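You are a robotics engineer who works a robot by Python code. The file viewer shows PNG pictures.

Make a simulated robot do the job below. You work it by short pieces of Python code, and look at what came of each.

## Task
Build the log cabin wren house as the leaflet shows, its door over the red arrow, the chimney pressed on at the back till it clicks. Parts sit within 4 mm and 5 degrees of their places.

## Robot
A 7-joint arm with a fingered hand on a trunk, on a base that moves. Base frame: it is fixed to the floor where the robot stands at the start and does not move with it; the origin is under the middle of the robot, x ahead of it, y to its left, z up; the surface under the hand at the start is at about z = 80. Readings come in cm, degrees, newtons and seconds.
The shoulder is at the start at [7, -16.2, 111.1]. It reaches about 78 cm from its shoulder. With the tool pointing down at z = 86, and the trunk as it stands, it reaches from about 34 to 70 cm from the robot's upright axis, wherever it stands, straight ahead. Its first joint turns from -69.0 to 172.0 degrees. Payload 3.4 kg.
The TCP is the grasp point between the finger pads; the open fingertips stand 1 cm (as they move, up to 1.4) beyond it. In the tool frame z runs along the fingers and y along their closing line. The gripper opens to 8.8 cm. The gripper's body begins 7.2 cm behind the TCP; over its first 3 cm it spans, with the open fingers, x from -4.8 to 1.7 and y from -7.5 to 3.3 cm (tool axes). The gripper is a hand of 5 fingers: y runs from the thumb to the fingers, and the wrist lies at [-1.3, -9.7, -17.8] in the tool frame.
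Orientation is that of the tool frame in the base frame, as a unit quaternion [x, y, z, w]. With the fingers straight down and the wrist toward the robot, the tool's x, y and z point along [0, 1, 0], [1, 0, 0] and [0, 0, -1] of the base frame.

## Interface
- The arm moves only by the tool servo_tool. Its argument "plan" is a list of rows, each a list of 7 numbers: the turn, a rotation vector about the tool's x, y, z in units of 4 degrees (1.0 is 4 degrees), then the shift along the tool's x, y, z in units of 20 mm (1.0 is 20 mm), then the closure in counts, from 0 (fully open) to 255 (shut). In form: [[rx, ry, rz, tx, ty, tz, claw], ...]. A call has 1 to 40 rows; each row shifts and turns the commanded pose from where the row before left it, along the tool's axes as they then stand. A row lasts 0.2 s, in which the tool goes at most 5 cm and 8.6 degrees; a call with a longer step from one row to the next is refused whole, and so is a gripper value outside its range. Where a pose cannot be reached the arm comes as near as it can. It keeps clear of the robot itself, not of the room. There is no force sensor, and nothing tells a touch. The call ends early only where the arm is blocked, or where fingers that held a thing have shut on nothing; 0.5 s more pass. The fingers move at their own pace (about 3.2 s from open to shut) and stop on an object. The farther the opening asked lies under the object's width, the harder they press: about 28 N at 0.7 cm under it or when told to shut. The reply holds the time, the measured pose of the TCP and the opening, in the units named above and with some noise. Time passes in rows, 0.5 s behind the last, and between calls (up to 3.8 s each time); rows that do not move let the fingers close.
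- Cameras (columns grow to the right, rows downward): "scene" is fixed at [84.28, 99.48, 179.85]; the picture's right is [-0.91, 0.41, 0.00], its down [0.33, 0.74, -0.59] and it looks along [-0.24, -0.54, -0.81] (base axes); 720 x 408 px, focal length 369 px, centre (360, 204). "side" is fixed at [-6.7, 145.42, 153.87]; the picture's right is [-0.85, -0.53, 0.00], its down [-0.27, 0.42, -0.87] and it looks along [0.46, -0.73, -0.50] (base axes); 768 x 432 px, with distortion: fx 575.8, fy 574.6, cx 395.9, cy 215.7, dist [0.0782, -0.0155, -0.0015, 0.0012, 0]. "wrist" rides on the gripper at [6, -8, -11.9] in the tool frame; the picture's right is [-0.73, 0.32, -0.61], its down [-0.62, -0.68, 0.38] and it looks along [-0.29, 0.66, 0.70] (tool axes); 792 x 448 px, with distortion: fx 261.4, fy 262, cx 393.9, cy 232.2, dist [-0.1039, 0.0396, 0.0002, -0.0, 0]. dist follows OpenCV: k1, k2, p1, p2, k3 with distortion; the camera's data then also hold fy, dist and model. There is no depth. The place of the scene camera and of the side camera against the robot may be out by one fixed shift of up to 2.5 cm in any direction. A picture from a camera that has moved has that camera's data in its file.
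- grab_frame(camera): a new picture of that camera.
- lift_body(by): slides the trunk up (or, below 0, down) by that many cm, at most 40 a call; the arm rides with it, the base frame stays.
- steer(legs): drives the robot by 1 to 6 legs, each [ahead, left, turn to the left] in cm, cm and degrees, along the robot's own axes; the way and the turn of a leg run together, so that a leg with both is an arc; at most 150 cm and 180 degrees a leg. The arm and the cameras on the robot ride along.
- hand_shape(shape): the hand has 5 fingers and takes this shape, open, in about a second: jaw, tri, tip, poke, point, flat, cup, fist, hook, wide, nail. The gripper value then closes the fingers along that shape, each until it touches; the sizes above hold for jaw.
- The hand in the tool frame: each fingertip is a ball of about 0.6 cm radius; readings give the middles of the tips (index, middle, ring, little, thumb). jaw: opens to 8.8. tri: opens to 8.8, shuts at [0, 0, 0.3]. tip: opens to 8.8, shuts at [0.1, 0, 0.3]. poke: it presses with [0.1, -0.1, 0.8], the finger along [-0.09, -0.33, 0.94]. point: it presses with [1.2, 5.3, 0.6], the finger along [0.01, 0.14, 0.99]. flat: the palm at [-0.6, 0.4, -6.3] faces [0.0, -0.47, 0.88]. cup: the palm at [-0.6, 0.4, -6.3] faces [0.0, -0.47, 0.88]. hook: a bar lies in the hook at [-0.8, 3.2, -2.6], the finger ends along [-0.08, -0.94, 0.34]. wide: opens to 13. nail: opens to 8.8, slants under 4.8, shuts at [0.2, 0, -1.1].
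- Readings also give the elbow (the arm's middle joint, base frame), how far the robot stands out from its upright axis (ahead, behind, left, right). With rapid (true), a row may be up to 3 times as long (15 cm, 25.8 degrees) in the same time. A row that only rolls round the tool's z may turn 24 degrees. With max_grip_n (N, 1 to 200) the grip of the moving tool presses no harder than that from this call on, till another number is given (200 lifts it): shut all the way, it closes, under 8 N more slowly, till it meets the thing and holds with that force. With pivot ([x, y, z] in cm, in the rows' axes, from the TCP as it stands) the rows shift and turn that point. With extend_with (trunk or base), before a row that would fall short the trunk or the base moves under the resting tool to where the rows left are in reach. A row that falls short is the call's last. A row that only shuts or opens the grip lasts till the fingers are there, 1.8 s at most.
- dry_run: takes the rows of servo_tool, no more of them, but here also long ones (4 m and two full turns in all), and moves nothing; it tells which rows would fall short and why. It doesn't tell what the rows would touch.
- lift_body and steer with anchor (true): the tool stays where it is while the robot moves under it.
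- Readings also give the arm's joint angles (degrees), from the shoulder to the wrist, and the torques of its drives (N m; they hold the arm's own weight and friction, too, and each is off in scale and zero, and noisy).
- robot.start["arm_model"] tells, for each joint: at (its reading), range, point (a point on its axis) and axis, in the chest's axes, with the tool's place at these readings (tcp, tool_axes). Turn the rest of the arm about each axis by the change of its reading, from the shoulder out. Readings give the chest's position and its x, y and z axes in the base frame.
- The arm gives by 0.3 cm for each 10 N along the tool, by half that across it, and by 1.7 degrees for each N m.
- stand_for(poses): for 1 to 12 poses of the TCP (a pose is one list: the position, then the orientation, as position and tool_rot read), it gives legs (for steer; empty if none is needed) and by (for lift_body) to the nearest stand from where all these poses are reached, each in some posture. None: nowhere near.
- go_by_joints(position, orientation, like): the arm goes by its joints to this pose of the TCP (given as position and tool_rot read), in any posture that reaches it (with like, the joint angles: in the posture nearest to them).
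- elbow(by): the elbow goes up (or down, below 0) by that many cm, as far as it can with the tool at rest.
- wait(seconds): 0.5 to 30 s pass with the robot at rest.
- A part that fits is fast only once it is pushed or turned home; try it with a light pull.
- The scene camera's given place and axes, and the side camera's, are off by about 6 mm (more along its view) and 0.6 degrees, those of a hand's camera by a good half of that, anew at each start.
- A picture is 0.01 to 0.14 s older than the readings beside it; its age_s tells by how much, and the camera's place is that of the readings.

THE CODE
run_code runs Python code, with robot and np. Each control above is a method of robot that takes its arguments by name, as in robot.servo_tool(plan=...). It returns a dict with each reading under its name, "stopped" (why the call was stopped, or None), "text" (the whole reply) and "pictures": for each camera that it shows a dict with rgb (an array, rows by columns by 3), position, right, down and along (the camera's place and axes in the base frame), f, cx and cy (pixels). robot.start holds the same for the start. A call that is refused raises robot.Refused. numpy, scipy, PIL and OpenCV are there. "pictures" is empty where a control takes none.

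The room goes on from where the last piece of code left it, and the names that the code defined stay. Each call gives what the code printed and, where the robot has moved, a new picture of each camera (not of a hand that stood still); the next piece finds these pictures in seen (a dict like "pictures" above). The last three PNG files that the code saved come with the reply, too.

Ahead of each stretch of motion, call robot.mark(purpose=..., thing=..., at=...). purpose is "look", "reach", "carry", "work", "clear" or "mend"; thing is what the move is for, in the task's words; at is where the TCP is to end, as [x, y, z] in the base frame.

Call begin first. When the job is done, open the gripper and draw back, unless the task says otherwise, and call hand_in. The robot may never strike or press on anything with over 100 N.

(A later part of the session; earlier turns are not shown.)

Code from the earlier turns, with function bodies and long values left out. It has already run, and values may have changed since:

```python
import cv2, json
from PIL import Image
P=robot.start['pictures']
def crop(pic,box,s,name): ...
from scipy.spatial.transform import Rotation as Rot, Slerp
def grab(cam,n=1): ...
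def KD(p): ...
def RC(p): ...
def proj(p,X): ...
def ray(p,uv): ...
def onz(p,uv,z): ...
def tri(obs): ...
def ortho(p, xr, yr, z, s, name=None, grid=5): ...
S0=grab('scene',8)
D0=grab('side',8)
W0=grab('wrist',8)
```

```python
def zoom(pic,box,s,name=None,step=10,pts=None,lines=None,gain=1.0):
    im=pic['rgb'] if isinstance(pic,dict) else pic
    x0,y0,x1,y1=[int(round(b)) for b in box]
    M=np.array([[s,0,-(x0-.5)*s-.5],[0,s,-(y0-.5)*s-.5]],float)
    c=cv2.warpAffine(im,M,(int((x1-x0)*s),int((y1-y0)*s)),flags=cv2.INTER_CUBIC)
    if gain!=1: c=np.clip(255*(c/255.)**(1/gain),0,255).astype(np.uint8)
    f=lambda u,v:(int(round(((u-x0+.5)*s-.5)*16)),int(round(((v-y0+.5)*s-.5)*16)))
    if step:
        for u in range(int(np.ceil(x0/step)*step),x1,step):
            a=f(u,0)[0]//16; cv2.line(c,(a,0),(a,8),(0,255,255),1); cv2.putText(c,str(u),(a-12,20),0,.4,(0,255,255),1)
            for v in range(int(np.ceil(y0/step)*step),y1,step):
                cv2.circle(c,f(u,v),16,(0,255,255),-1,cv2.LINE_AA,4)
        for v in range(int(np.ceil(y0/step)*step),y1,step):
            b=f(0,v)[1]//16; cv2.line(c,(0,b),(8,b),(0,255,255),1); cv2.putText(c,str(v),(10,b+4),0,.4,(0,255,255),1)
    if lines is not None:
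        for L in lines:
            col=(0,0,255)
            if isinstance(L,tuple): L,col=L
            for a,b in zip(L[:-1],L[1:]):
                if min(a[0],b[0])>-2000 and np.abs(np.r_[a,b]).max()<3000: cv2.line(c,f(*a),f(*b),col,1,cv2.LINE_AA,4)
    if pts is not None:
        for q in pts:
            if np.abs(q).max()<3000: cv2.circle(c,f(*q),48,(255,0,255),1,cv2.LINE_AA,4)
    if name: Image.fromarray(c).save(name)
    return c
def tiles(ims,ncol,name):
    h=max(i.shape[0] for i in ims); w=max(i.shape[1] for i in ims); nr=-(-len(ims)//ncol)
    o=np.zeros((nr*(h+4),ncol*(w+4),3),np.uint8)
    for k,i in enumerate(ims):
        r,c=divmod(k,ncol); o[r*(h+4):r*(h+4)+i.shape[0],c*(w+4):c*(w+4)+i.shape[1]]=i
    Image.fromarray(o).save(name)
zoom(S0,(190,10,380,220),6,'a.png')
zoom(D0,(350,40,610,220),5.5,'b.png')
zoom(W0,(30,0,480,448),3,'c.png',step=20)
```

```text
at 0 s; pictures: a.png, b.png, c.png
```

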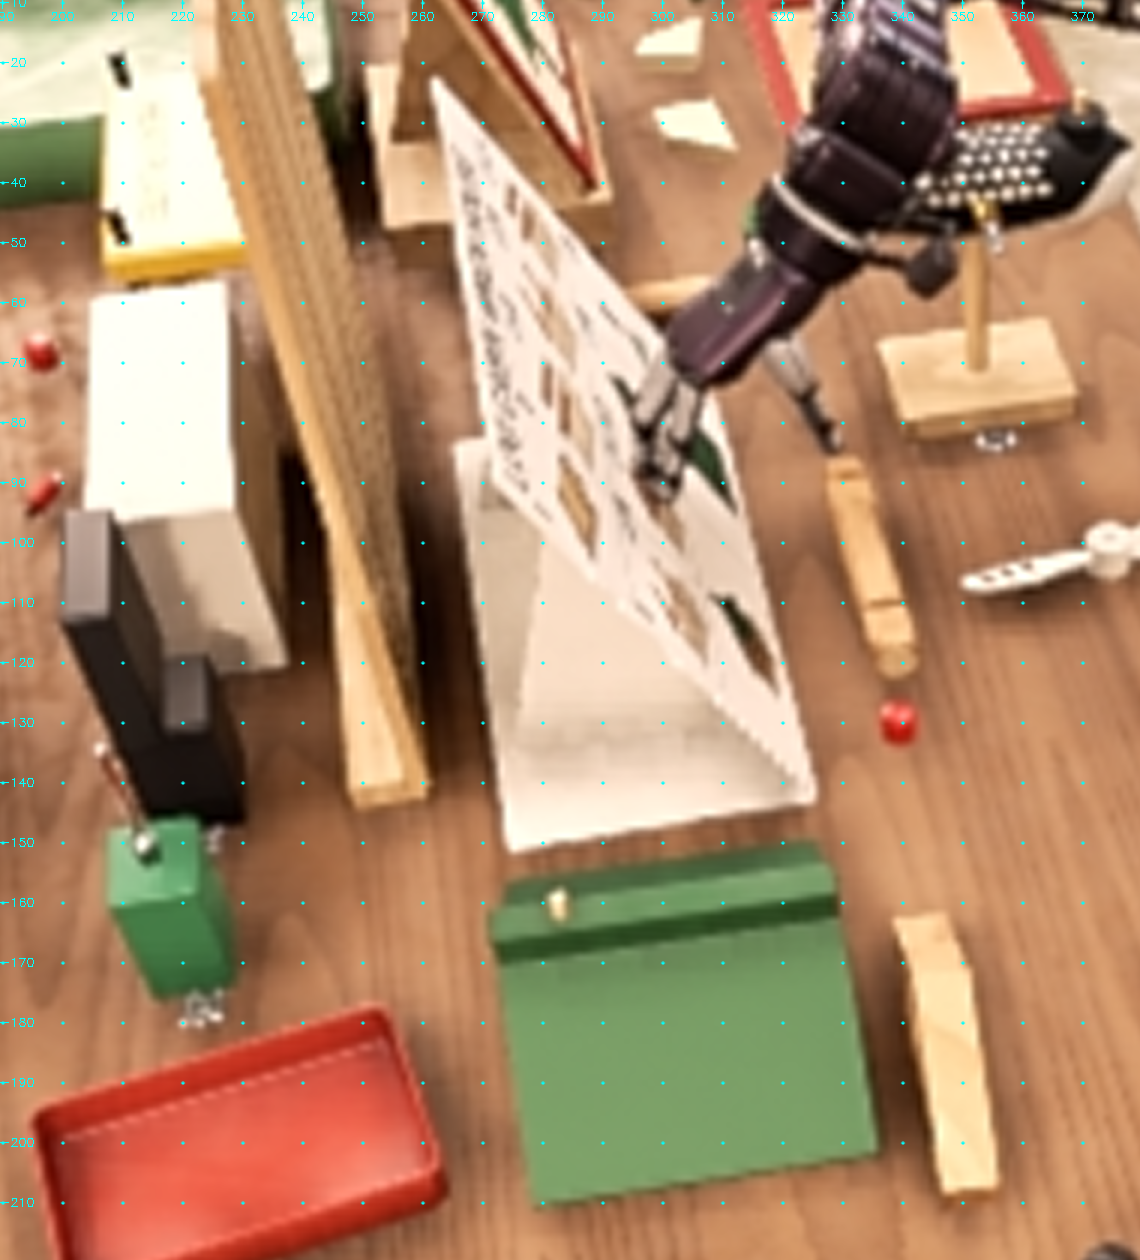

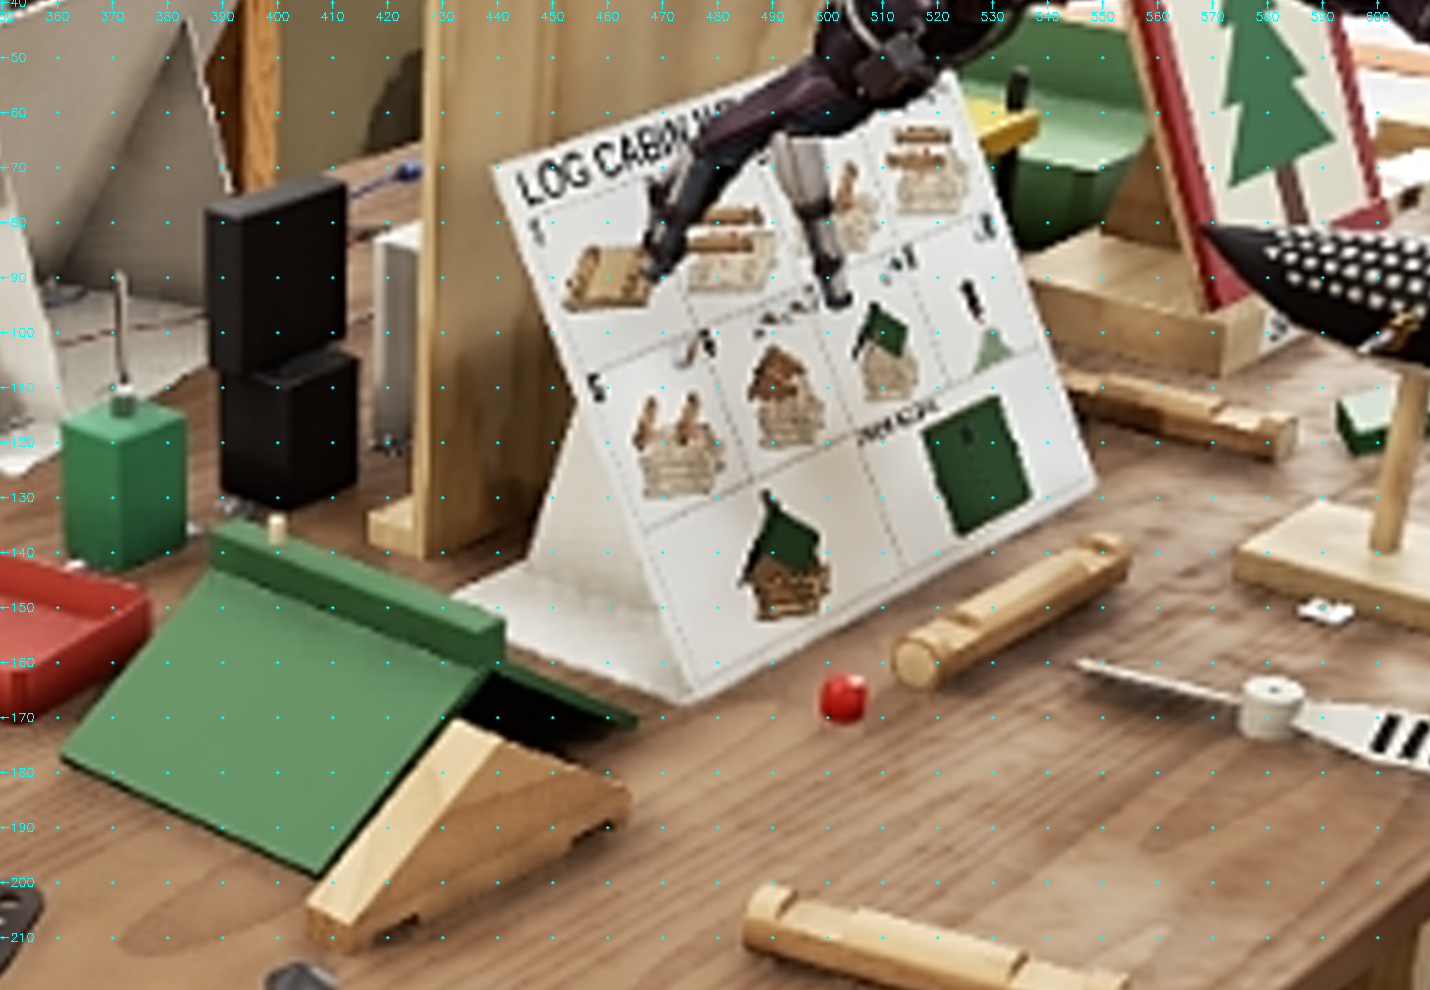

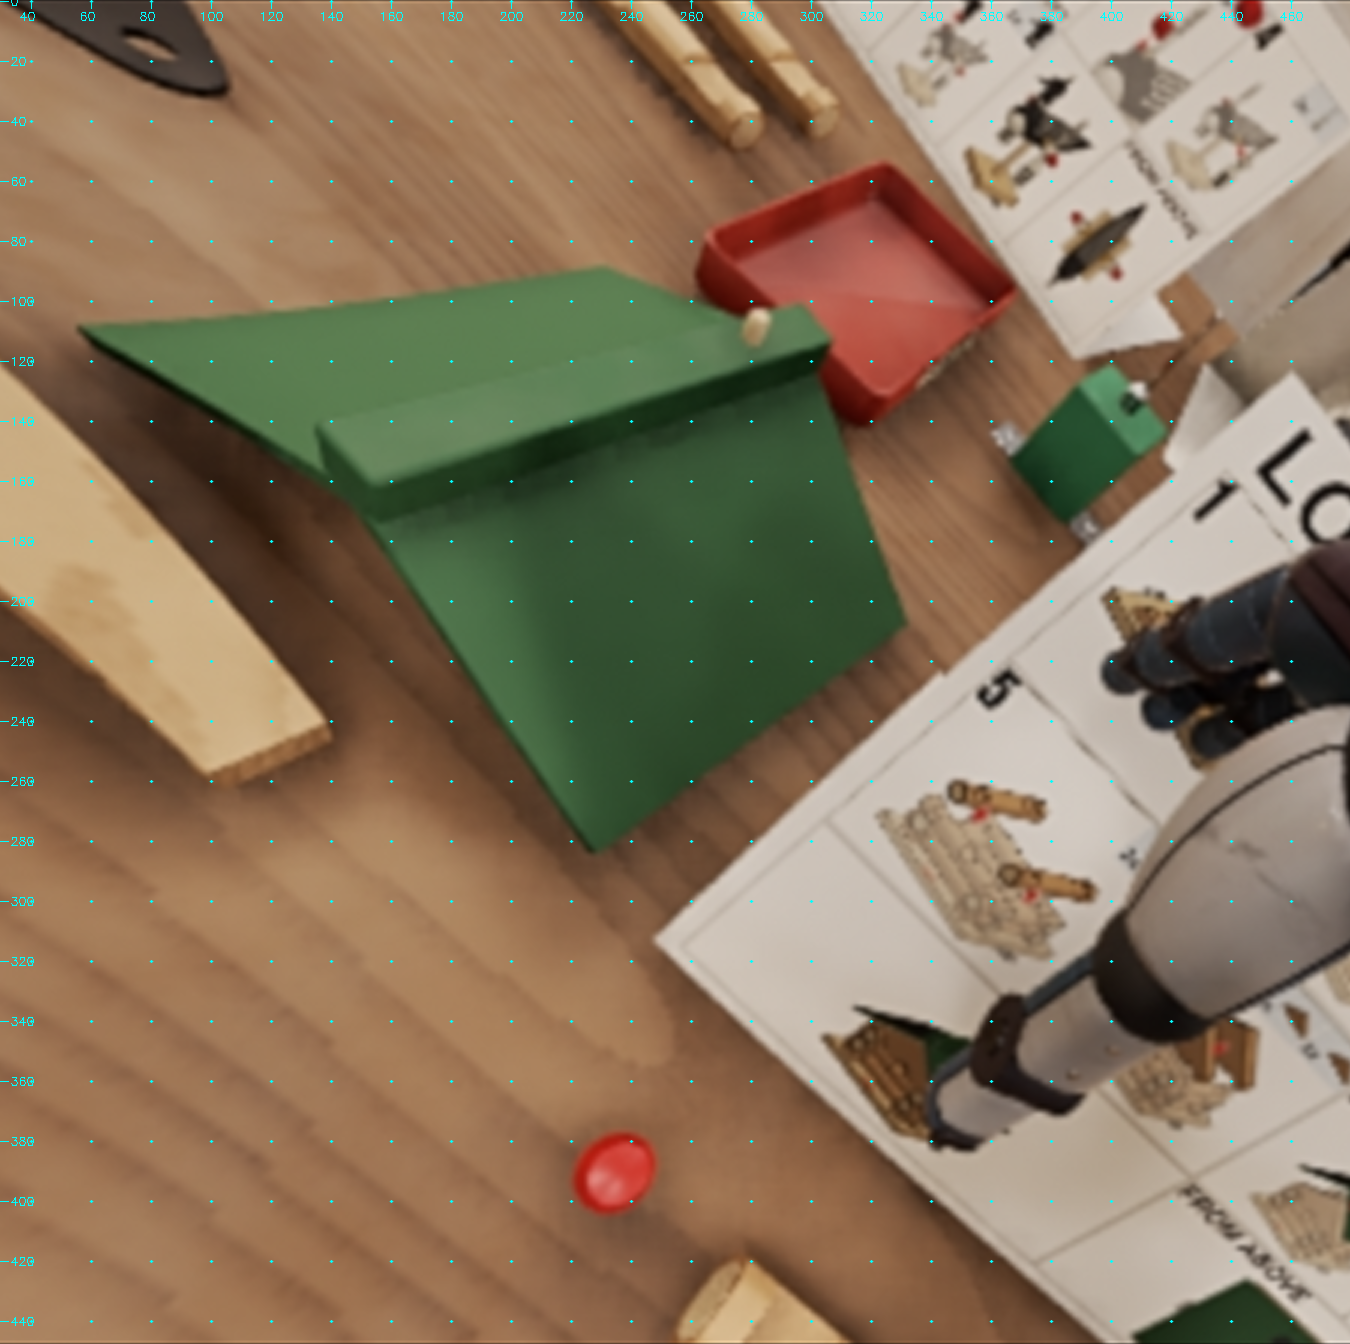

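```python
C0={
'bead':dict(S=(339.3,129.8),D=(502.9,166.6),W=(234.5,390.6)),
'leafBL':dict(S=(325.7,143.3),D=(473.8,168),W=(247.3,313)),
'leafTL':dict(S=(271.5,90),D=(439,69.8),W=(460.5,123.5)),
'roofLF':dict(S=(336,201.7),D=(407.5,198.3),W=(55.5,108.5)),
'roofLB':dict(S=(278.5,210.6),D=(360.3,176.8),W=(231,88.2)),
'roofRF':dict(D=(465.5,170),W=(227.5,284)),
'ridgeLF':dict(S=(329,158.3),D=(436,154.5),W=(135,141.3)),
'ridgeRF':dict(S=(328,153.3),D=(441.3,151.5),W=(153.5,161.5)),
'ridgeLB':dict(S=(271.5,166.8),D=(387.5,136.5),W=(297,101.3)),
'ridgeRB':dict(S=(271,161.8),D=(393.5,133.8),W=(306.5,114)),
'peg':dict(S=(282.5,159),D=(399.8,133.8),W=(283.3,105.5)),
'thumb':dict(S=(328.3,83),D=(502,93.5),W=(348,376)),
'index':dict(S=(300.5,91.5),D=(468.3,89),W=(403.5,224)),
'leafBR':dict(D=(549.3,127.5)),
}
cams0=dict(S=S0,D=D0,W=W0)
for k,o in C0.items():
    s=k
    for pr in ('SD','SW','DW'):
        if all(c in o for c in pr):
            s+='  %s %s %s'%(pr,*tri([(cams0[c],o[c]) for c in pr]))
    print(s)
st=robot.start
R0=Rot.from_quat(st['tool_rot']).as_matrix()
tips=np.array(st['fingertips'])@R0.T+st['position']
print(tips)
for c in 'SDW': print(c,proj(cams0[c],tips))
print(W0['r'], W0['position'])
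```

```text
bead  SD [48.18 -0.27 82.36] [0.32, 0.32]  SW [48.49 -1.31 82.08] [0.73, 0.73]  DW [49.07 -1.78 81.28] [0.1, 0.1]
leafBL  SD [55.39  3.87 81.8 ] [0.35, 0.35]  SW [55.42  2.12 80.92] [0.67, 0.67]  DW [56.33  1.83 80.41] [0.2, 0.2]
leafTL  SD [ 70.03   0.3  107.52] [0.36, 0.36]  SW [ 69.69  -0.78 106.87] [0.22, 0.22]  DW [ 70.87  -0.92 106.54] [0.27, 0.27]
roofLF  SD [61.97 30.46 81.87] [0.22, 0.22]  SW [62.24 29.15 80.82] [0.73, 0.73]  DW [63.01 28.99 80.72] [0.03, 0.03]
roofLB  SD [80.31 25.97 81.54] [0.28, 0.28]  SW [80.46 24.87 80.97] [0.43, 0.43]  DW [81.31 24.97 80.64] [0.03, 0.03]
roofRF  DW [57.47  5.48 80.99] [0.02, 0.02]
ridgeLF  SD [59.6  19.76 91.05] [0.31, 0.31]  SW [59.7  18.24 90.19] [0.65, 0.65]  DW [60.56 18.22 89.94] [0.11, 0.11]
ridgeRF  SD [59.13 17.7  91.26] [0.29, 0.29]  SW [59.18 16.13 90.34] [0.61, 0.61]  DW [60.04 16.09 90.12] [0.16, 0.16]
ridgeLB  SD [77.78 15.47 90.79] [0.36, 0.36]  SW [77.73 14.09 90.16] [0.32, 0.32]  DW [78.84 14.2  89.74] [0.13, 0.13]
ridgeRB  SD [77.26 13.24 90.88] [0.24, 0.24]  SW [77.2  12.04 90.19] [0.21, 0.21]  DW [78.05 12.1  89.96] [0.21, 0.21]
peg  SD [73.75 15.25 92.43] [0.38, 0.38]  SW [73.63 13.81 91.73] [0.3, 0.3]  DW [74.73 13.96 91.32] [0.2, 0.2]
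thumb  SD [ 50.88  -0.89 103.58] [0.4, 0.4]  SW [ 50.86  -1.28 103.96] [0.25, 0.25]  DW [ 51.42  -1.98 102.84] [0.13, 0.13]
index  SD [ 60.83  -0.56 103.36] [0.5, 0.5]  SW [ 60.44  -1.32 103.27] [0.07, 0.07]  DW [ 61.55  -1.69 102.39] [0.18, 0.18]
leafBR
[[ 61.66  -1.87 102.23]
 [ 61.77  -3.28 102.08]
 [ 61.83  -4.66 102.41]
 [ 61.57  -5.9  103.98]
 [ 51.73  -2.36 102.27]]
S [[297.02  94.25]
 [295.43  92.28]
 [293.82  89.15]
 [292.71  82.89]
 [324.44  85.74]]
D [[468.58  89.79]
 [470.38  88.93]
 [472.38  86.51]
 [475.48  80.16]
 [501.78  95.  ]]
W [[405.93 223.33]
 [418.91 235.54]
 [435.24 244.96]
 [462.29 250.51]
 [351.65 369.69]]
{'stopped': None, 'text': 'taken', 'taken': ''} [ 48.94   3.67 114.25]
at 0 s; pictures: none, as the robot has not moved
```

```python
from scipy.optimize import least_squares
AM=robot.start['arm_model']
q_at=np.array(AM['at']); q_rg=np.array(AM['range']); a_pt=np.array(AM['point']); a_ax=np.array(AM['axis']); a_ax/=np.linalg.norm(a_ax,axis=1,keepdims=True)
def rodr(a,t):
    K=np.array([[0,-a[2],a[1]],[a[2],0,-a[0]],[-a[1],a[0],0]]); return np.eye(3)+np.sin(t)*K+(1-np.cos(t))*K@K
def fk(q,allp=False):
    R=np.eye(3);t=np.zeros(3);pts=[]
    for i in range(7):
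        pts.append(R@a_pt[i]+t)
        Ri=rodr(a_ax[i],np.radians(q[i]-q_at[i])); ti=a_pt[i]-Ri@a_pt[i]
        t=R@ti+t; R=R@Ri
    p=R@np.array(AM['tcp'])+t; Rt=R@np.array(AM['tool_axes']).T
    return (p,Rt,np.array(pts)) if allp else (p,Rt)
def Rz(d): return rodr([0,0,1],np.radians(d))
RD=np.array([[0,1,0],[1,0,0],[0,0,-1.]]).T
def Rt(psi,tilt=0,roll=0):
    # psi: heading of tool y; tilt>0: fingers lean forward (toward tool y)
    return Rz(psi)@RD@rodr([1,0,0],np.radians(-tilt))@rodr([0,1,0],np.radians(roll))
def ik(p,R,stand,q0=None,w=0.02,n=1):
    bx,by,h,cz=stand
    pc=Rz(-h)@(np.array(p,float)-[bx,by,cz]); Rc=Rz(-h)@R
    best=None
    mid=q_rg.mean(1); half=(q_rg[:,1]-q_rg[:,0])/2
    for k in range(n):
        qi=np.array(q_at if q0 is None else q0,float) if k==0 else np.random.uniform(q_rg[:,0],q_rg[:,1])
        qi=np.clip(qi,q_rg[:,0]+.01,q_rg[:,1]-.01)
        def f(q):
            a,B=fk(q); return np.r_[a-pc,20*Rot.from_matrix(B@Rc.T).as_rotvec(),w*((q-mid)/half)**3]
        s=least_squares(f,qi,bounds=(q_rg[:,0],q_rg[:,1]),max_nfev=60)
        e=np.linalg.norm(s.fun[:6])
        if best is None or s.cost<best[2]: best=(s.x,e,s.cost)
    return best[0],best[1]
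print(fk(np.zeros(7),True))
print(Rt(0,20))
for nm,s,d in [('chest bot FL',(440,82),(714,167)),('chest top FL',(444,27),(738,73)),('chest top FR',(432,4),(668,66)),('chest bot FR',(425,70),(644,153))]:
    print(nm,tri([(S0,s),(D0,d)]))
zoom(S0,(380,0,560,240),4,'a.png',step=20,gain=2)
zoom(D0,(520,0,768,432),2.5,'b.png',step=20,gain=2)
```

```text
(array([  4.  , -14.87, -77.  ]), array([[-0. ,  0.8, -0.6],
       [ 1. , -0. , -0. ],
       [-0. , -0.6, -0.8]]), array([[  6.88,  -9.38,   0.02],
       [  6.88, -16.04,   0.03],
       [  6.89, -16.05,  -9.24],
       [  9.77, -16.07, -30.86],
       [  6.93, -16.08, -39.22],
       [  6.94, -16.11, -56.96],
       [  6.94, -16.11, -62.47]]))
[[ 0.    0.94  0.34]
 [ 1.    0.    0.  ]
 [ 0.    0.34 -0.94]]
chest bot FL (array([-1.21, -7.52, 88.55]), [3.17, 3.17])
chest top FL (array([ -0.03, -10.01, 111.  ]), [3.23, 3.23])
chest top FR (array([ 11.57,  -5.05, 117.48]), [2.58, 2.58])
chest bot FR (array([11.92, -2.27, 95.43]), [1.65, 1.65])
at 0 s; pictures: a.png, b.png
```

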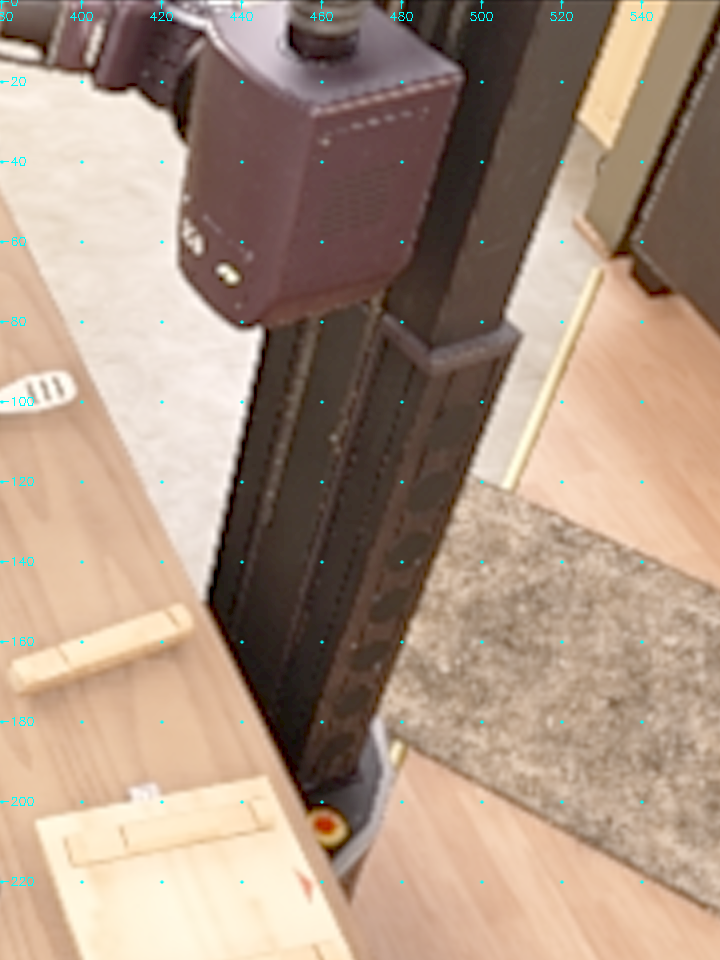

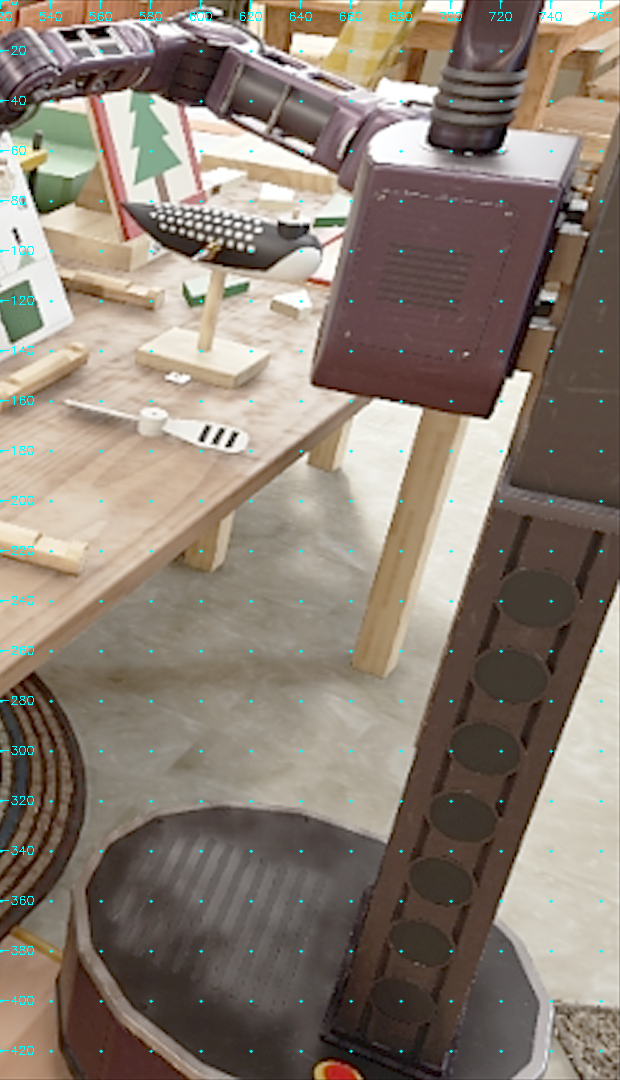

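```python
for nm,s,d in [('chest bot FL',(441,82),(644,153)),('chest top FL',(457,27),(666,66)),('chest top BL',(495,17),(738,73)),('chest bot BL',(479,69),(715,166)),('col FL',(488,92),(717,200)),('col BL',(510,84),(768,213))]:
    print(nm,tri([(S0,s),(D0,d)]))
print('log8',onz(D0,[(583,118),(545,109.5)],82), onz(S0,[(295,59),(306,58)],82))
print('log5',onz(D0,[(516,160),(552,140)],82), onz(S0,[(339,120),(330,89)],82))
print('table corner',tri([(S0,(526,352)),(D0,(352,405))]), onz(D0,[(56,180),(670,160)],80.5))
print('legs',onz(D0,[(152,386),(669,268),(604,226),(651,186)],0))
print('loon',tri([(S0,(378,33)),(D0,(649,100))]))
# reach map
import time
t=time.time()
for cz in (105,115,125):
  for psi in (0,45,90):
    print('cz',cz,'psi',psi)
    for x in range(90,15,-10):
        s=''
        q=None
        for y in range(60,-61,-10):
            qq,e=ik([x,y,82],Rt(psi),(0,0,0,cz),q0=[60,40,-60,70,-90,40,-60])
            s+=' o' if e<.1 else ' .'
        print('%3d'%x,s)
print(time.time()-t)
```

```text
chest bot FL (array([11.2 ,  7.84, 98.18]), [0.28, 0.28])
chest top FL (array([ 10.87,   9.61, 119.1 ]), [0.4, 0.4])
chest top BL (array([ -2.37,  10.69, 119.81]), [0.53, 0.53])
chest bot BL (array([-3.65,  9.1 , 99.47]), [0.87, 0.87])
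col FL (array([-5.76, 14.86, 93.61]), [0.14, 0.14])
col BL (array([-15.22,  15.15,  93.86]), [0.66, 0.66])
log8 [[ 40.75 -51.56  82.  ]
 [ 54.88 -53.2   82.  ]] [[ 48.46 -53.08  82.  ]
 [ 43.58 -51.76  82.  ]]
log5 [[ 46.97  -6.69  82.  ]
 [ 43.14 -27.04  82.  ]] [[ 45.8   -6.26  82.  ]
 [ 41.87 -25.91  82.  ]]
table corner (array([34.58, 93.76, 80.21]), [0.29, 0.29]) [[151.22  71.88  80.5 ]
 [  9.37 -33.51  80.5 ]]
legs [[ 143.65   66.53    0.  ]
 [   4.89 -105.21    0.  ]
 [  39.3  -127.24    0.  ]
 [  29.09 -186.48    0.  ]]
loon (array([ 18.18, -29.83,  98.89]), [0.36, 0.36])
cz 105 psi 0
 90  . . . . . . . . . . . . .
 80  . . . . . . . . . . . . .
 70  . . . . . . o o o . . . .
 60  . . . . o o o o o o o . .
 50  . . . . o o o o o o o . .
 40  . . . . o o o o o o o . .
 30  . . . . . o . . . . o . o
 20  . . . . . . . . . . o o o
cz 105 psi 45
 90  . . . . . . . . . . . . .
 80  . . . . . . . . . . . . .
 70  . . . . . . . . . . . . .
 60  . . . . o o o . . . . . .
 50  . . . o o o o o . . . . .
 40  . . . o o o o o o . o o .
 30  . . . o o o . . . o o o o
 20  . . . . o . . . . o o o o
cz 105 psi 90
 90  . . . . . . . . . . . . .
 80  . . . . . . . . . . . . .
 70  . . . . . . . . . . . . .
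 60  . . . . . o o o o . . . .
 50  . . . . o o o o o o . . .
 40  . . . o o o o o o o o . .
 30  . . . . o o . o o o o o .
 20  . . . o o . . . . o o o .
cz 115 psi 0
 90  . . . . . . . . . . . . .
 80  . . . . . . . . . . . . .
 70  . . . . . . . o o . . . .
 60  . . . . . o o o o o . . .
 50  . . . . o o o o o o o . .
 40  . . . . o o o o o o o . .
 30  . . . . . o o . . o o o o
 20  . . . . . . . . . . o o o
cz 115 psi 45
 90  . . . . . . . . . . . . .
 80  . . . . . . . . . . . . .
 70  . . . . . . . . . . . . .
 60  . . . . . o o . . . . . .
 50  . . . . o o o o . . . . .
 40  . . . o o o o o o . o . .
 30  . . . o o o o . o o o o .
 20  . . . . . . . . . o o o o
cz 115 psi 90
 90  . . . . . . . . . . . . .
 80  . . . . . . . . . . . . .
 70  . . . . . . . . . . . . .
 60  . . . . . . o o . . . . .
 50  . . . . o o o o o o . . .
 40  . . . o o o o o o o o . .
 30  . . . . o o o o o o o o .
 20  . . . o . . . . o o o o .
cz 125 psi 0
 90  . . . . . . . . . . . . .
 80  . . . . . . . . . . . . .
 70  . . . . . . . . . . . . .
 60  . . . . . o o o o o . . .
 50  . . . . o o o o o o o . .
 40  . . . . o o o . . o o o o
 30  . . . . . o . . . o o o o
 20  . . . . . . . . . . . o o
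cz 125 psi 45
 90  . . . . . . . . . . . . .
 80  . . . . . . . . . . . . .
 70  . . . . . . . . . . . . .
 60  . . . . . . . . o . . . .
 50  . . . . o o o o o o o . .
 40  . . . o o o o o o o . o .
 30  . . . o o . . o o o . o .
 20  . . . . o . . . o . o o .
cz 125 psi 90
 90  . . . . . . . . . . . . .
 80  . . . . . . . . . . . . .
 70  . . . . . . . . . . . . .
 60  . . . . . . . . . . . . .
 50  . . . . . o o o o o . . .
 40  . . . . o o o o o o o . .
 30  . . . o o o o o o o o o .
 20  . . . o o o o o o o o o .
53.5836501121521
at 0 s; pictures: none, as the robot has not moved
```

```python
ST=dict(robot.start); GRIP=[0.0]; LOG=[]
def upd(r,show=True):
    global ST
    ST={k:v for k,v in r.items() if k!='pictures'}; LOG.append(ST)
    if show:
        R=curR(); e=Rot.from_matrix(R@RD.T).as_euler('ZYX',degrees=True)
        print('t',r['time'],'stop',r['stopped'],'p',r['position'],'ypr',e,'w',r['gripper_width'],'q',r['joint angles'],'base',r['robot x, y, heading'],'cz',r['chest position'][2],'elb',r['elbow'])
    return r
def curp(): return np.array(ST['position'],float)
def curR(): return Rot.from_quat(ST['tool_rot']).as_matrix()
def stand(): return (*ST['robot x, y, heading'],ST['chest position'][2])
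def cnt(w): return float(np.clip(255*(1-w/8.8),0,255))
def make_path(wps,p0=None,R0=None,v=3.5,wv=7.5,blend=4.0,vend=0.6,acc=1.0,g0=None):
    """wps: list of (pos,R[,grip]); returns dense poses, one a row, with rounded corners and eased speed"""
    p0=curp() if p0 is None else np.array(p0,float); R0=curR() if R0 is None else R0
    Ps=[p0];Rs=[R0];Gs=[GRIP[0] if g0 is None else g0]
    for w in wps:
        Ps.append(np.array(w[0],float)); Rs.append(Rs[-1] if w[1] is None else w[1]); Gs.append(w[2] if len(w)>2 and w[2] is not None else Gs[-1])
    Ps=np.array(Ps); n=len(Ps)
    seg=[max(np.linalg.norm(Ps[i+1]-Ps[i]),np.degrees(Rot.from_matrix(Rs[i].T@Rs[i+1]).magnitude())*v/wv,1e-3) for i in range(n-1)]
    S=np.r_[0,np.cumsum(seg)]; sl=Slerp(S,Rot.from_matrix(np.array(Rs)))
    lin=lambda s:np.array([np.interp(s,S,Ps[:,k]) for k in range(3)])
    def pos(s):
        for i in range(1,n-1):
            b=min(blend,seg[i-1]/2,seg[i]/2)
            if abs(s-S[i])<b:
                t=(s-S[i]+b)/(2*b); return (1-t)**2*lin(S[i]-b)+2*t*(1-t)*Ps[i]+t*t*lin(S[i]+b)
        return lin(s)
    L=S[-1]; ss=np.linspace(0,L,400)
    vv=np.minimum(v,np.minimum(np.sqrt(vend**2+2*acc*ss),np.sqrt((vend*.6)**2+1.2*acc*(L-ss))))
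    tt=np.r_[0,np.cumsum(np.diff(ss)/(.5*(vv[1:]+vv[:-1])))]
    N=max(1,int(np.ceil(tt[-1]))); sr=np.interp(np.linspace(0,tt[-1],N+1),tt,ss)[1:]; sr[-1]=L
    return p0,R0,[(pos(s),sl([min(s,L)]).as_matrix()[0],float(np.interp(s,S,Gs))) for s in sr]
def to_rows(p0,R0,poses):
    rows=[];p=p0;R=R0
    for q,Q,g in poses:
        rows.append([*(np.degrees(Rot.from_matrix(R.T@Q).as_rotvec())/4),*(R.T@(q-p)/2),g]); p=q;R=Q
    return [[float(x) for x in r] for r in rows]
def dry(wps,**k):
    rows=to_rows(*make_path(wps,**k)); r=robot.dry_run(plan=rows[:40]); print(len(rows),'rows:',r['text']); return r
def move(wps,grip=None,kw={},**k):
    rows=to_rows(*make_path(wps,**k))
    if grip is not None:
        for r in rows: r[6]=grip
    for i in range(0,len(rows),40):
        r=upd(robot.servo_tool(plan=rows[i:i+40],**kw)); GRIP[0]=rows[min(i+39,len(rows)-1)][6]
        if r['stopped']: print(r['text']); break
    return r
for i in range(3):
    p=robot.grab_frame(camera='wrist')['pictures']['wrist']; print(p['position'],p['along'].round(4).tolist())
for z in (100,92,82):
  for cz in (111,120): print(z,cz,ik([45.5,-17.5,z],Rt(-11),(0,0,0,cz)))
dry([([45.5,-17.5,93],Rt(-11)),([45.5,-17.5,82],Rt(-11))])
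print(onz(S0,[(645,340),(690,275),(608,355),(600,135),(540,65)],0))
```

```text
[ 48.94   3.67 114.25] [0.6562, -0.2899, -0.6966]
[ 48.94   3.67 114.25] [0.6562, -0.2899, -0.6966]
[ 48.94   3.67 114.25] [0.6562, -0.2899, -0.6966]
100 111 (array([ 129.93,   53.66, -122.75,  129.82, -109.84,   72.47,  -91.15]), np.float64(0.0004230821936115761))
100 120 (array([ 109.95,   55.16, -119.55,  131.44, -128.66,   73.01,  -83.87]), np.float64(0.00014821518156184964))
92 111 (array([ 111.03,   55.5 , -118.43,  131.59, -126.7 ,   73.73,  -85.05]), np.float64(0.0007241042935018372))
92 120 (array([  94.33,   53.63, -119.41,  127.46, -143.8 ,   70.78,  -78.64]), np.float64(5.070307200668143e-05))
82 111 (array([  91.7 ,   53.56, -118.4 ,  126.62, -145.55,   70.72,  -78.58]), np.float64(5.0799960410825845e-05))
82 120 (array([  71.29,   50.83, -111.16,  116.01, -159.18,   67.1 ,  -77.82]), np.float64(0.00027310017294770073))
13 rows: every row is in reach
fingertips at the last pose, as now bent (base frame): [[50.4, -17.8, 81.8], [50.2, -19.2, 81.7], [49.9, -20.5, 82.0], [49.5, -21.8, 83.6], [40.6, -16.4, 81.9]]
[[ -60.24  108.4     0.  ]
 [-109.61   93.83    0.  ]
 [ -38.96  106.29    0.  ]
 [-146.76   -5.78    0.  ]
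 [-164.58  -89.18    0.  ]]
at 0 s; pictures: scene, wrist, side
```

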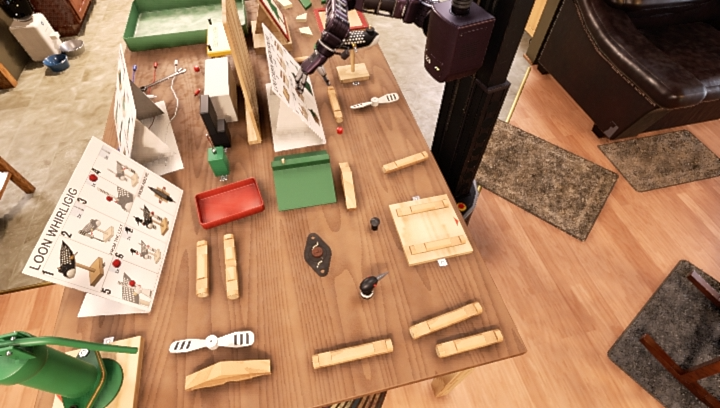

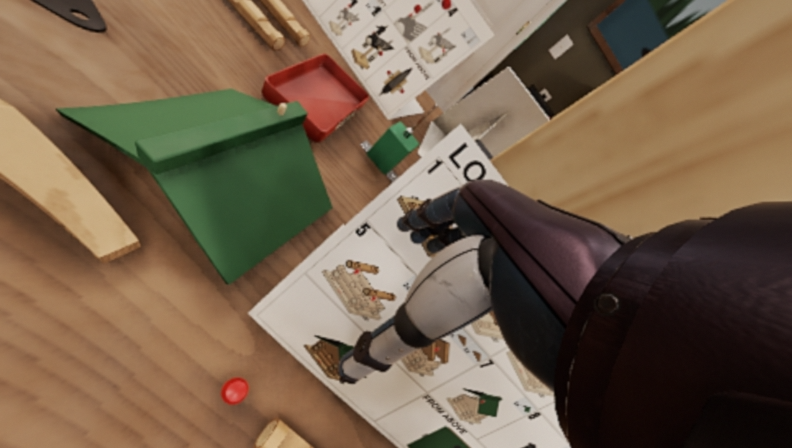

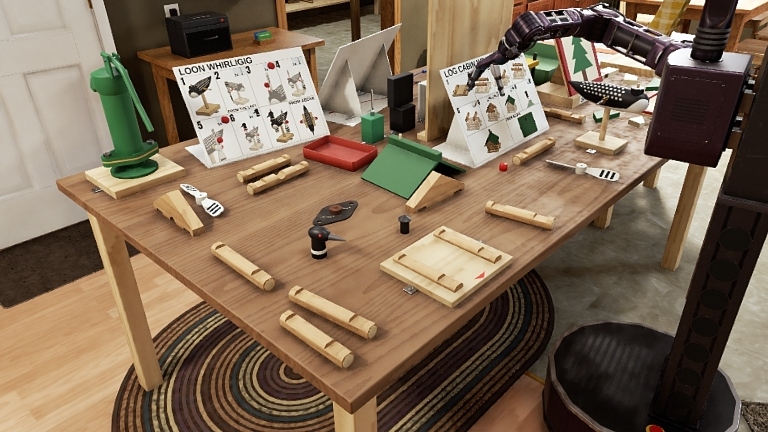

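```python
print('post',tri([(S0,(352.5,70.5)),(D0,(601,139))]),'neck',tri([(S0,(369.5,29)),(D0,(637,89))]))
a=tri([(S0,(378,33)),(D0,(649,100))])[0]; b=tri([(S0,(352.5,70.5)),(D0,(601,139))])[0]
dirn=(b-a)[:2]; nrm=np.r_[-dirn[1],dirn[0],0]
for uv in [(568,82),(590,81),(610,82),(630,88)]:
    d=ray(D0,uv)[0]; t=((a-D0['position'])@nrm)/(d@nrm); print(D0['position']+t*d)
def armpts(q,stand):
    p,R,pts=fk(q,True); return pts@Rz(stand[2]).T+[stand[0],stand[1],stand[3]]
def swivel(p,R,stand,q3s=range(-140,1,20)):
    bx,by,h,cz=stand
    pc=Rz(-h)@(np.array(p,float)-[bx,by,cz]); Rc=Rz(-h)@R
    q=ik(p,R,stand)[0]
    for q3 in q3s:
        def f(q):
            a,B=fk(q); return np.r_[a-pc,20*Rot.from_matrix(B@Rc.T).as_rotvec(),.1*(q[2]-q3)]
        s=least_squares(f,q,bounds=(q_rg[:,0],q_rg[:,1]),max_nfev=60)
        if np.linalg.norm(s.fun)<.05: print(s.x.round(0),armpts(s.x,stand)[[3,5]].round(0).tolist())
for stn in [(0,0,0,111),(0,0,0,121),(0,0,0,126),(-8,12,-10.5,121)]:
    print(stn); swivel([45.5,-17.5,82],Rt(-11),stn,range(-140,1,10))
```

```text
post (array([ 29.23, -31.03,  84.05]), [0.18, 0.18]) neck (array([ 22.01, -29.94, 101.42]), [0.31, 0.31])
[ 42.56 -32.49  99.41]
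[ 35.91 -31.76 100.91]
[ 30.05 -31.12 101.66]
[ 24.15 -30.48 100.96]
(0, 0, 0, 111)
[ 108.   45. -140.  127. -146.   62.  -65.] [[30.0, -37.0, 116.0], [36.0, -17.0, 100.0]]
[ 101.   50. -130.  127. -145.   66.  -72.] [[28.0, -38.0, 113.0], [36.0, -17.0, 100.0]]
[  93.   53. -120.  127. -146.   70.  -78.] [[27.0, -39.0, 111.0], [36.0, -17.0, 100.0]]
[  85.   55. -110.  127. -146.   73.  -83.] [[27.0, -40.0, 108.0], [36.0, -17.0, 100.0]]
[  77.   57. -100.  127. -147.   77.  -88.] [[26.0, -40.0, 106.0], [36.0, -17.0, 100.0]]
[  69.   57.  -90.  127. -147.   79.  -92.] [[25.0, -40.0, 104.0], [36.0, -17.0, 100.0]]
(0, 0, 0, 121)
[  90.   40. -140.  115. -160.   59.  -56.] [[32.0, -34.0, 119.0], [36.0, -17.0, 100.0]]
[  83.   45. -130.  115. -160.   62.  -64.] [[30.0, -36.0, 117.0], [36.0, -17.0, 100.0]]
[  76.   48. -120.  115. -160.   64.  -72.] [[28.0, -37.0, 114.0], [36.0, -17.0, 100.0]]
[  69.   50. -110.  115. -161.   67.  -78.] [[27.0, -38.0, 112.0], [36.0, -17.0, 100.0]]
[  61.   52. -100.  115. -161.   68.  -84.] [[25.0, -39.0, 110.0], [36.0, -17.0, 100.0]]
[  54.   52.  -90.  115. -162.   70.  -89.] [[24.0, -39.0, 108.0], [36.0, -17.0, 100.0]]
[  46.   52.  -80.  115. -163.   72.  -95.] [[23.0, -39.0, 107.0], [36.0, -17.0, 100.0]]
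[  38.   50.  -70.  115. -164.   74. -101.] [[21.0, -38.0, 105.0], [36.0, -17.0, 100.0]]
(0, 0, 0, 126)
(-8, 12, -10.5, 121)
[  91.   32. -140.   82. -145.   29.  -79.] [[20.0, -25.0, 119.0], [36.0, -17.0, 100.0]]
[  86.   36. -130.   82. -142.   33.  -89.] [[18.0, -26.0, 117.0], [36.0, -17.0, 100.0]]
[  80.   39. -120.   82. -141.   36.  -98.] [[17.0, -27.0, 115.0], [36.0, -17.0, 100.0]]
[  75.   41. -110.   82. -141.   40. -105.] [[16.0, -27.0, 114.0], [36.0, -17.0, 100.0]]
[  69.   42. -100.   82. -142.   43. -111.] [[15.0, -28.0, 112.0], [36.0, -17.0, 100.0]]
[  63.   43.  -90.   82. -143.   46. -117.] [[14.0, -28.0, 110.0], [36.0, -17.0, 100.0]]
[  57.   42.  -80.   82. -144.   49. -123.] [[13.0, -27.0, 108.0], [36.0, -17.0, 100.0]]
[  51.   41.  -70.   82. -146.   53. -128.] [[12.0, -27.0, 106.0], [36.0, -17.0, 100.0]]
[  45.   39.  -60.   82. -148.   56. -134.] [[11.0, -26.0, 104.0], [36.0, -17.0, 100.0]]
[  40.   36.  -50.   82. -151.   59. -141.] [[11.0, -25.0, 102.0], [36.0, -17.0, 100.0]]
[  35.   32.  -40.   82. -154.   62. -147.] [[10.0, -23.0, 100.0], [36.0, -17.0, 100.0]]
[  31.   27.  -30.   82. -158.   65. -154.] [[10.0, -21.0, 98.0], [36.0, -17.0, 100.0]]
[  28.   21.  -20.   82. -163.   67. -162.] [[10.0, -18.0, 97.0], [36.0, -17.0, 100.0]]
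at 0 s; pictures: none, as the robot has not moved
```

```python
def leg(a,b):
    th=np.radians(b[2]-a[2]); d=(Rz(-a[2])@[b[0]-a[0],b[1]-a[1],0])[:2]
    if abs(th)>1e-6:
        V=np.array([[np.sin(th),-(1-np.cos(th))],[1-np.cos(th),np.sin(th)]])/th; d=np.linalg.solve(V,d)
    return [float(d[0]),float(d[1]),float(np.degrees(th))]
def drive(*goals,**k):
    a=ST['robot x, y, heading']; legs=[]
    for g in goals: legs.append(leg(a,g)); a=g
    print('legs',np.round(legs,1).tolist())
    return upd(robot.steer(legs=legs,**k))
V={}  # views
def snap(name,n=4,fixed=True):
    V[name]=dict(W=grab('wrist',n),st=dict(ST))
    if fixed: V[name]['S']=grab('scene',n); V[name]['D']=grab('side',n)
    return V[name]
V['0']=dict(W=W0,S=S0,D=D0,st=dict(ST))
robot.mark(purpose='reach',thing='long log (step 2)',at=[45.5,-18,82])
upd(robot.lift_body(by=9))
drive((-3,16,-10.5))
snap('1')
r=move([([46,-17,96],Rt(-10.5),cnt(6))])
snap('2');
print(r['text'])
```

```text
t 1.7 stop None p [56.69, -2.35, 111.29] ypr [0.   0.16 0.16] w 8.78 q [103.6, 25.4, -91.2, 94.7, -112.1, 80.7, -108.7] base [-0.01, -0.08, -0.0] cz 120.2 elb [35.22, -26.8, 126.82]
legs [[-4.5, 15.8, -10.5]]
t 3.5 stop None p [52.67, 4.16, 111.42] ypr [-10.23   0.09   0.07] w 8.78 q [103.6, 25.3, -91.2, 94.5, -112.1, 80.8, -108.8] base [-2.7, 16.31, -10.4] cz 120.11 elb [27.14, -16.14, 127.0]
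t 7.0 stop None p [45.79, -17.13, 95.92] ypr [-10.39   0.09   0.07] w 6.13 q [97.2, 59.4, -112.5, 106.5, -125.1, 51.3, -117.0] base [-2.71, 16.33, -10.4] cz 120.35 elb [14.45, -28.63, 121.23]
time: 7.0
position: [45.79, -17.13, 95.92]
tool_rot: [0.768, 0.64, 0.0, -0.001]
gripper_width: 6.13
shape: jaw
fingertips: [[0.43, 3.6, 0.39], [-0.9, 3.63, 0.28], [-2.29, 3.68, -0.01], [-3.67, 3.81, -1.16], [0.06, -3.6, 0.34]]
joint angles: [97.2, 59.4, -112.5, 106.5, -125.1, 51.3, -117.0]
joint torques: [10.88, -1.24, 4.68, 0.06, -0.44, -0.11, 0.19]
elbow: [14.45, -28.63, 121.23]
joints allow a turn about the tool's z of: [100.0, -30.0]
trunk travel left (down, up): [-68.7, 25.3]
robot x, y, heading: [-2.71, 16.33, -10.4]
stands out: [60.0, 26.1, 26.1, 48.8]
chest position: [-2.87, 16.25, 120.35]
chest axes: [[0.9838, -0.1794, -0.0007], [0.1794, 0.9838, 0.002], [0.0004, -0.0021, 1.0]]
at 7 s; pictures: scene, wrist, side
```

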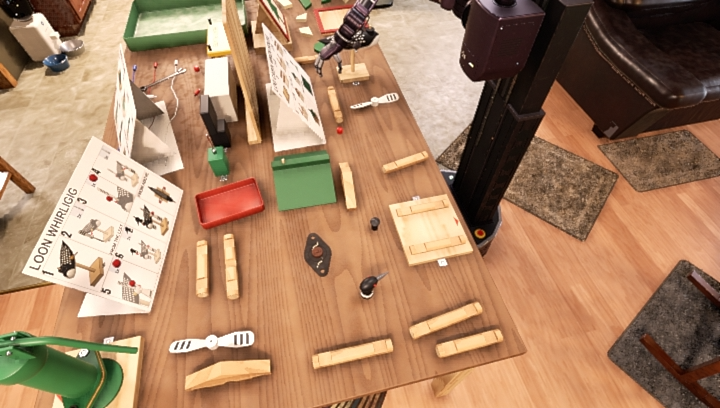

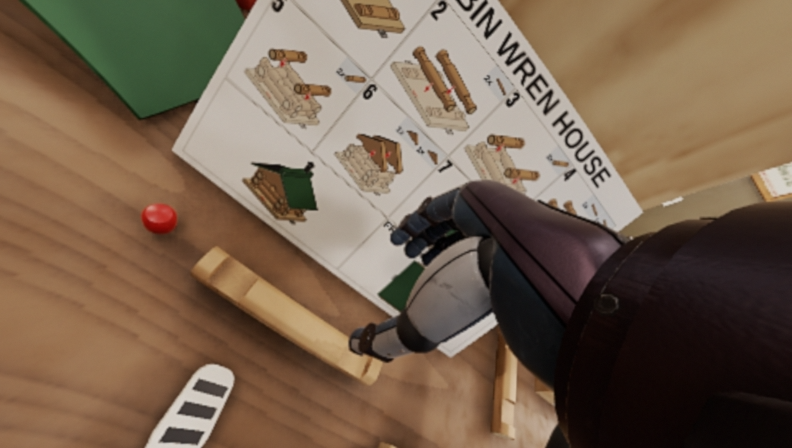

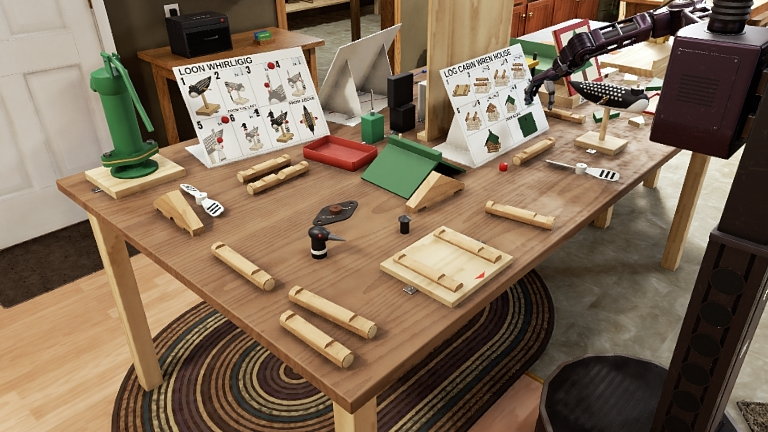

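```python
W2=V['2']['W']=grab('wrist',12); W1=V['1']['W']; D2=grab('side',12)
BL,e1=tri([(W0,(247.3,313)),(W2,(172.5,150.5))]); print(BL,e1)
BR=onz(W2,(450,356),BL[2])[0]; print(BR)
TL=tri([(W0,(460.5,123.5)),(D0,(439,69.8))])[0]
ex=(BR-BL)/np.linalg.norm(BR-BL); ey=TL-BL; ey-=ex*(ey@ex); H=np.linalg.norm(ey); ey/=H; Wd=np.linalg.norm(BR-BL); print(Wd,H)
def leaf(p,s=36):
    a,b=np.meshgrid(np.arange(-.5,Wd+.5,1/s),np.arange(H+.5,-.5,-1/s))
    uv=proj(p,BL+a[...,None]*ex+b[...,None]*ey).astype(np.float32)
    return cv2.remap(p['rgb'],uv[...,0],uv[...,1],cv2.INTER_LANCZOS4)
Image.fromarray(leaf(W2)).save('a.png'); Image.fromarray(leaf(D2,22)).save('b.png'); Image.fromarray(W1['rgb']).save('c.png')
```

```text
[56.16  1.79 80.08] [0.06, 0.06]
[ 48.51 -39.45  80.08]
41.942113885871194 30.392139337492203
at 7 s; pictures: a.png, b.png, c.png
```

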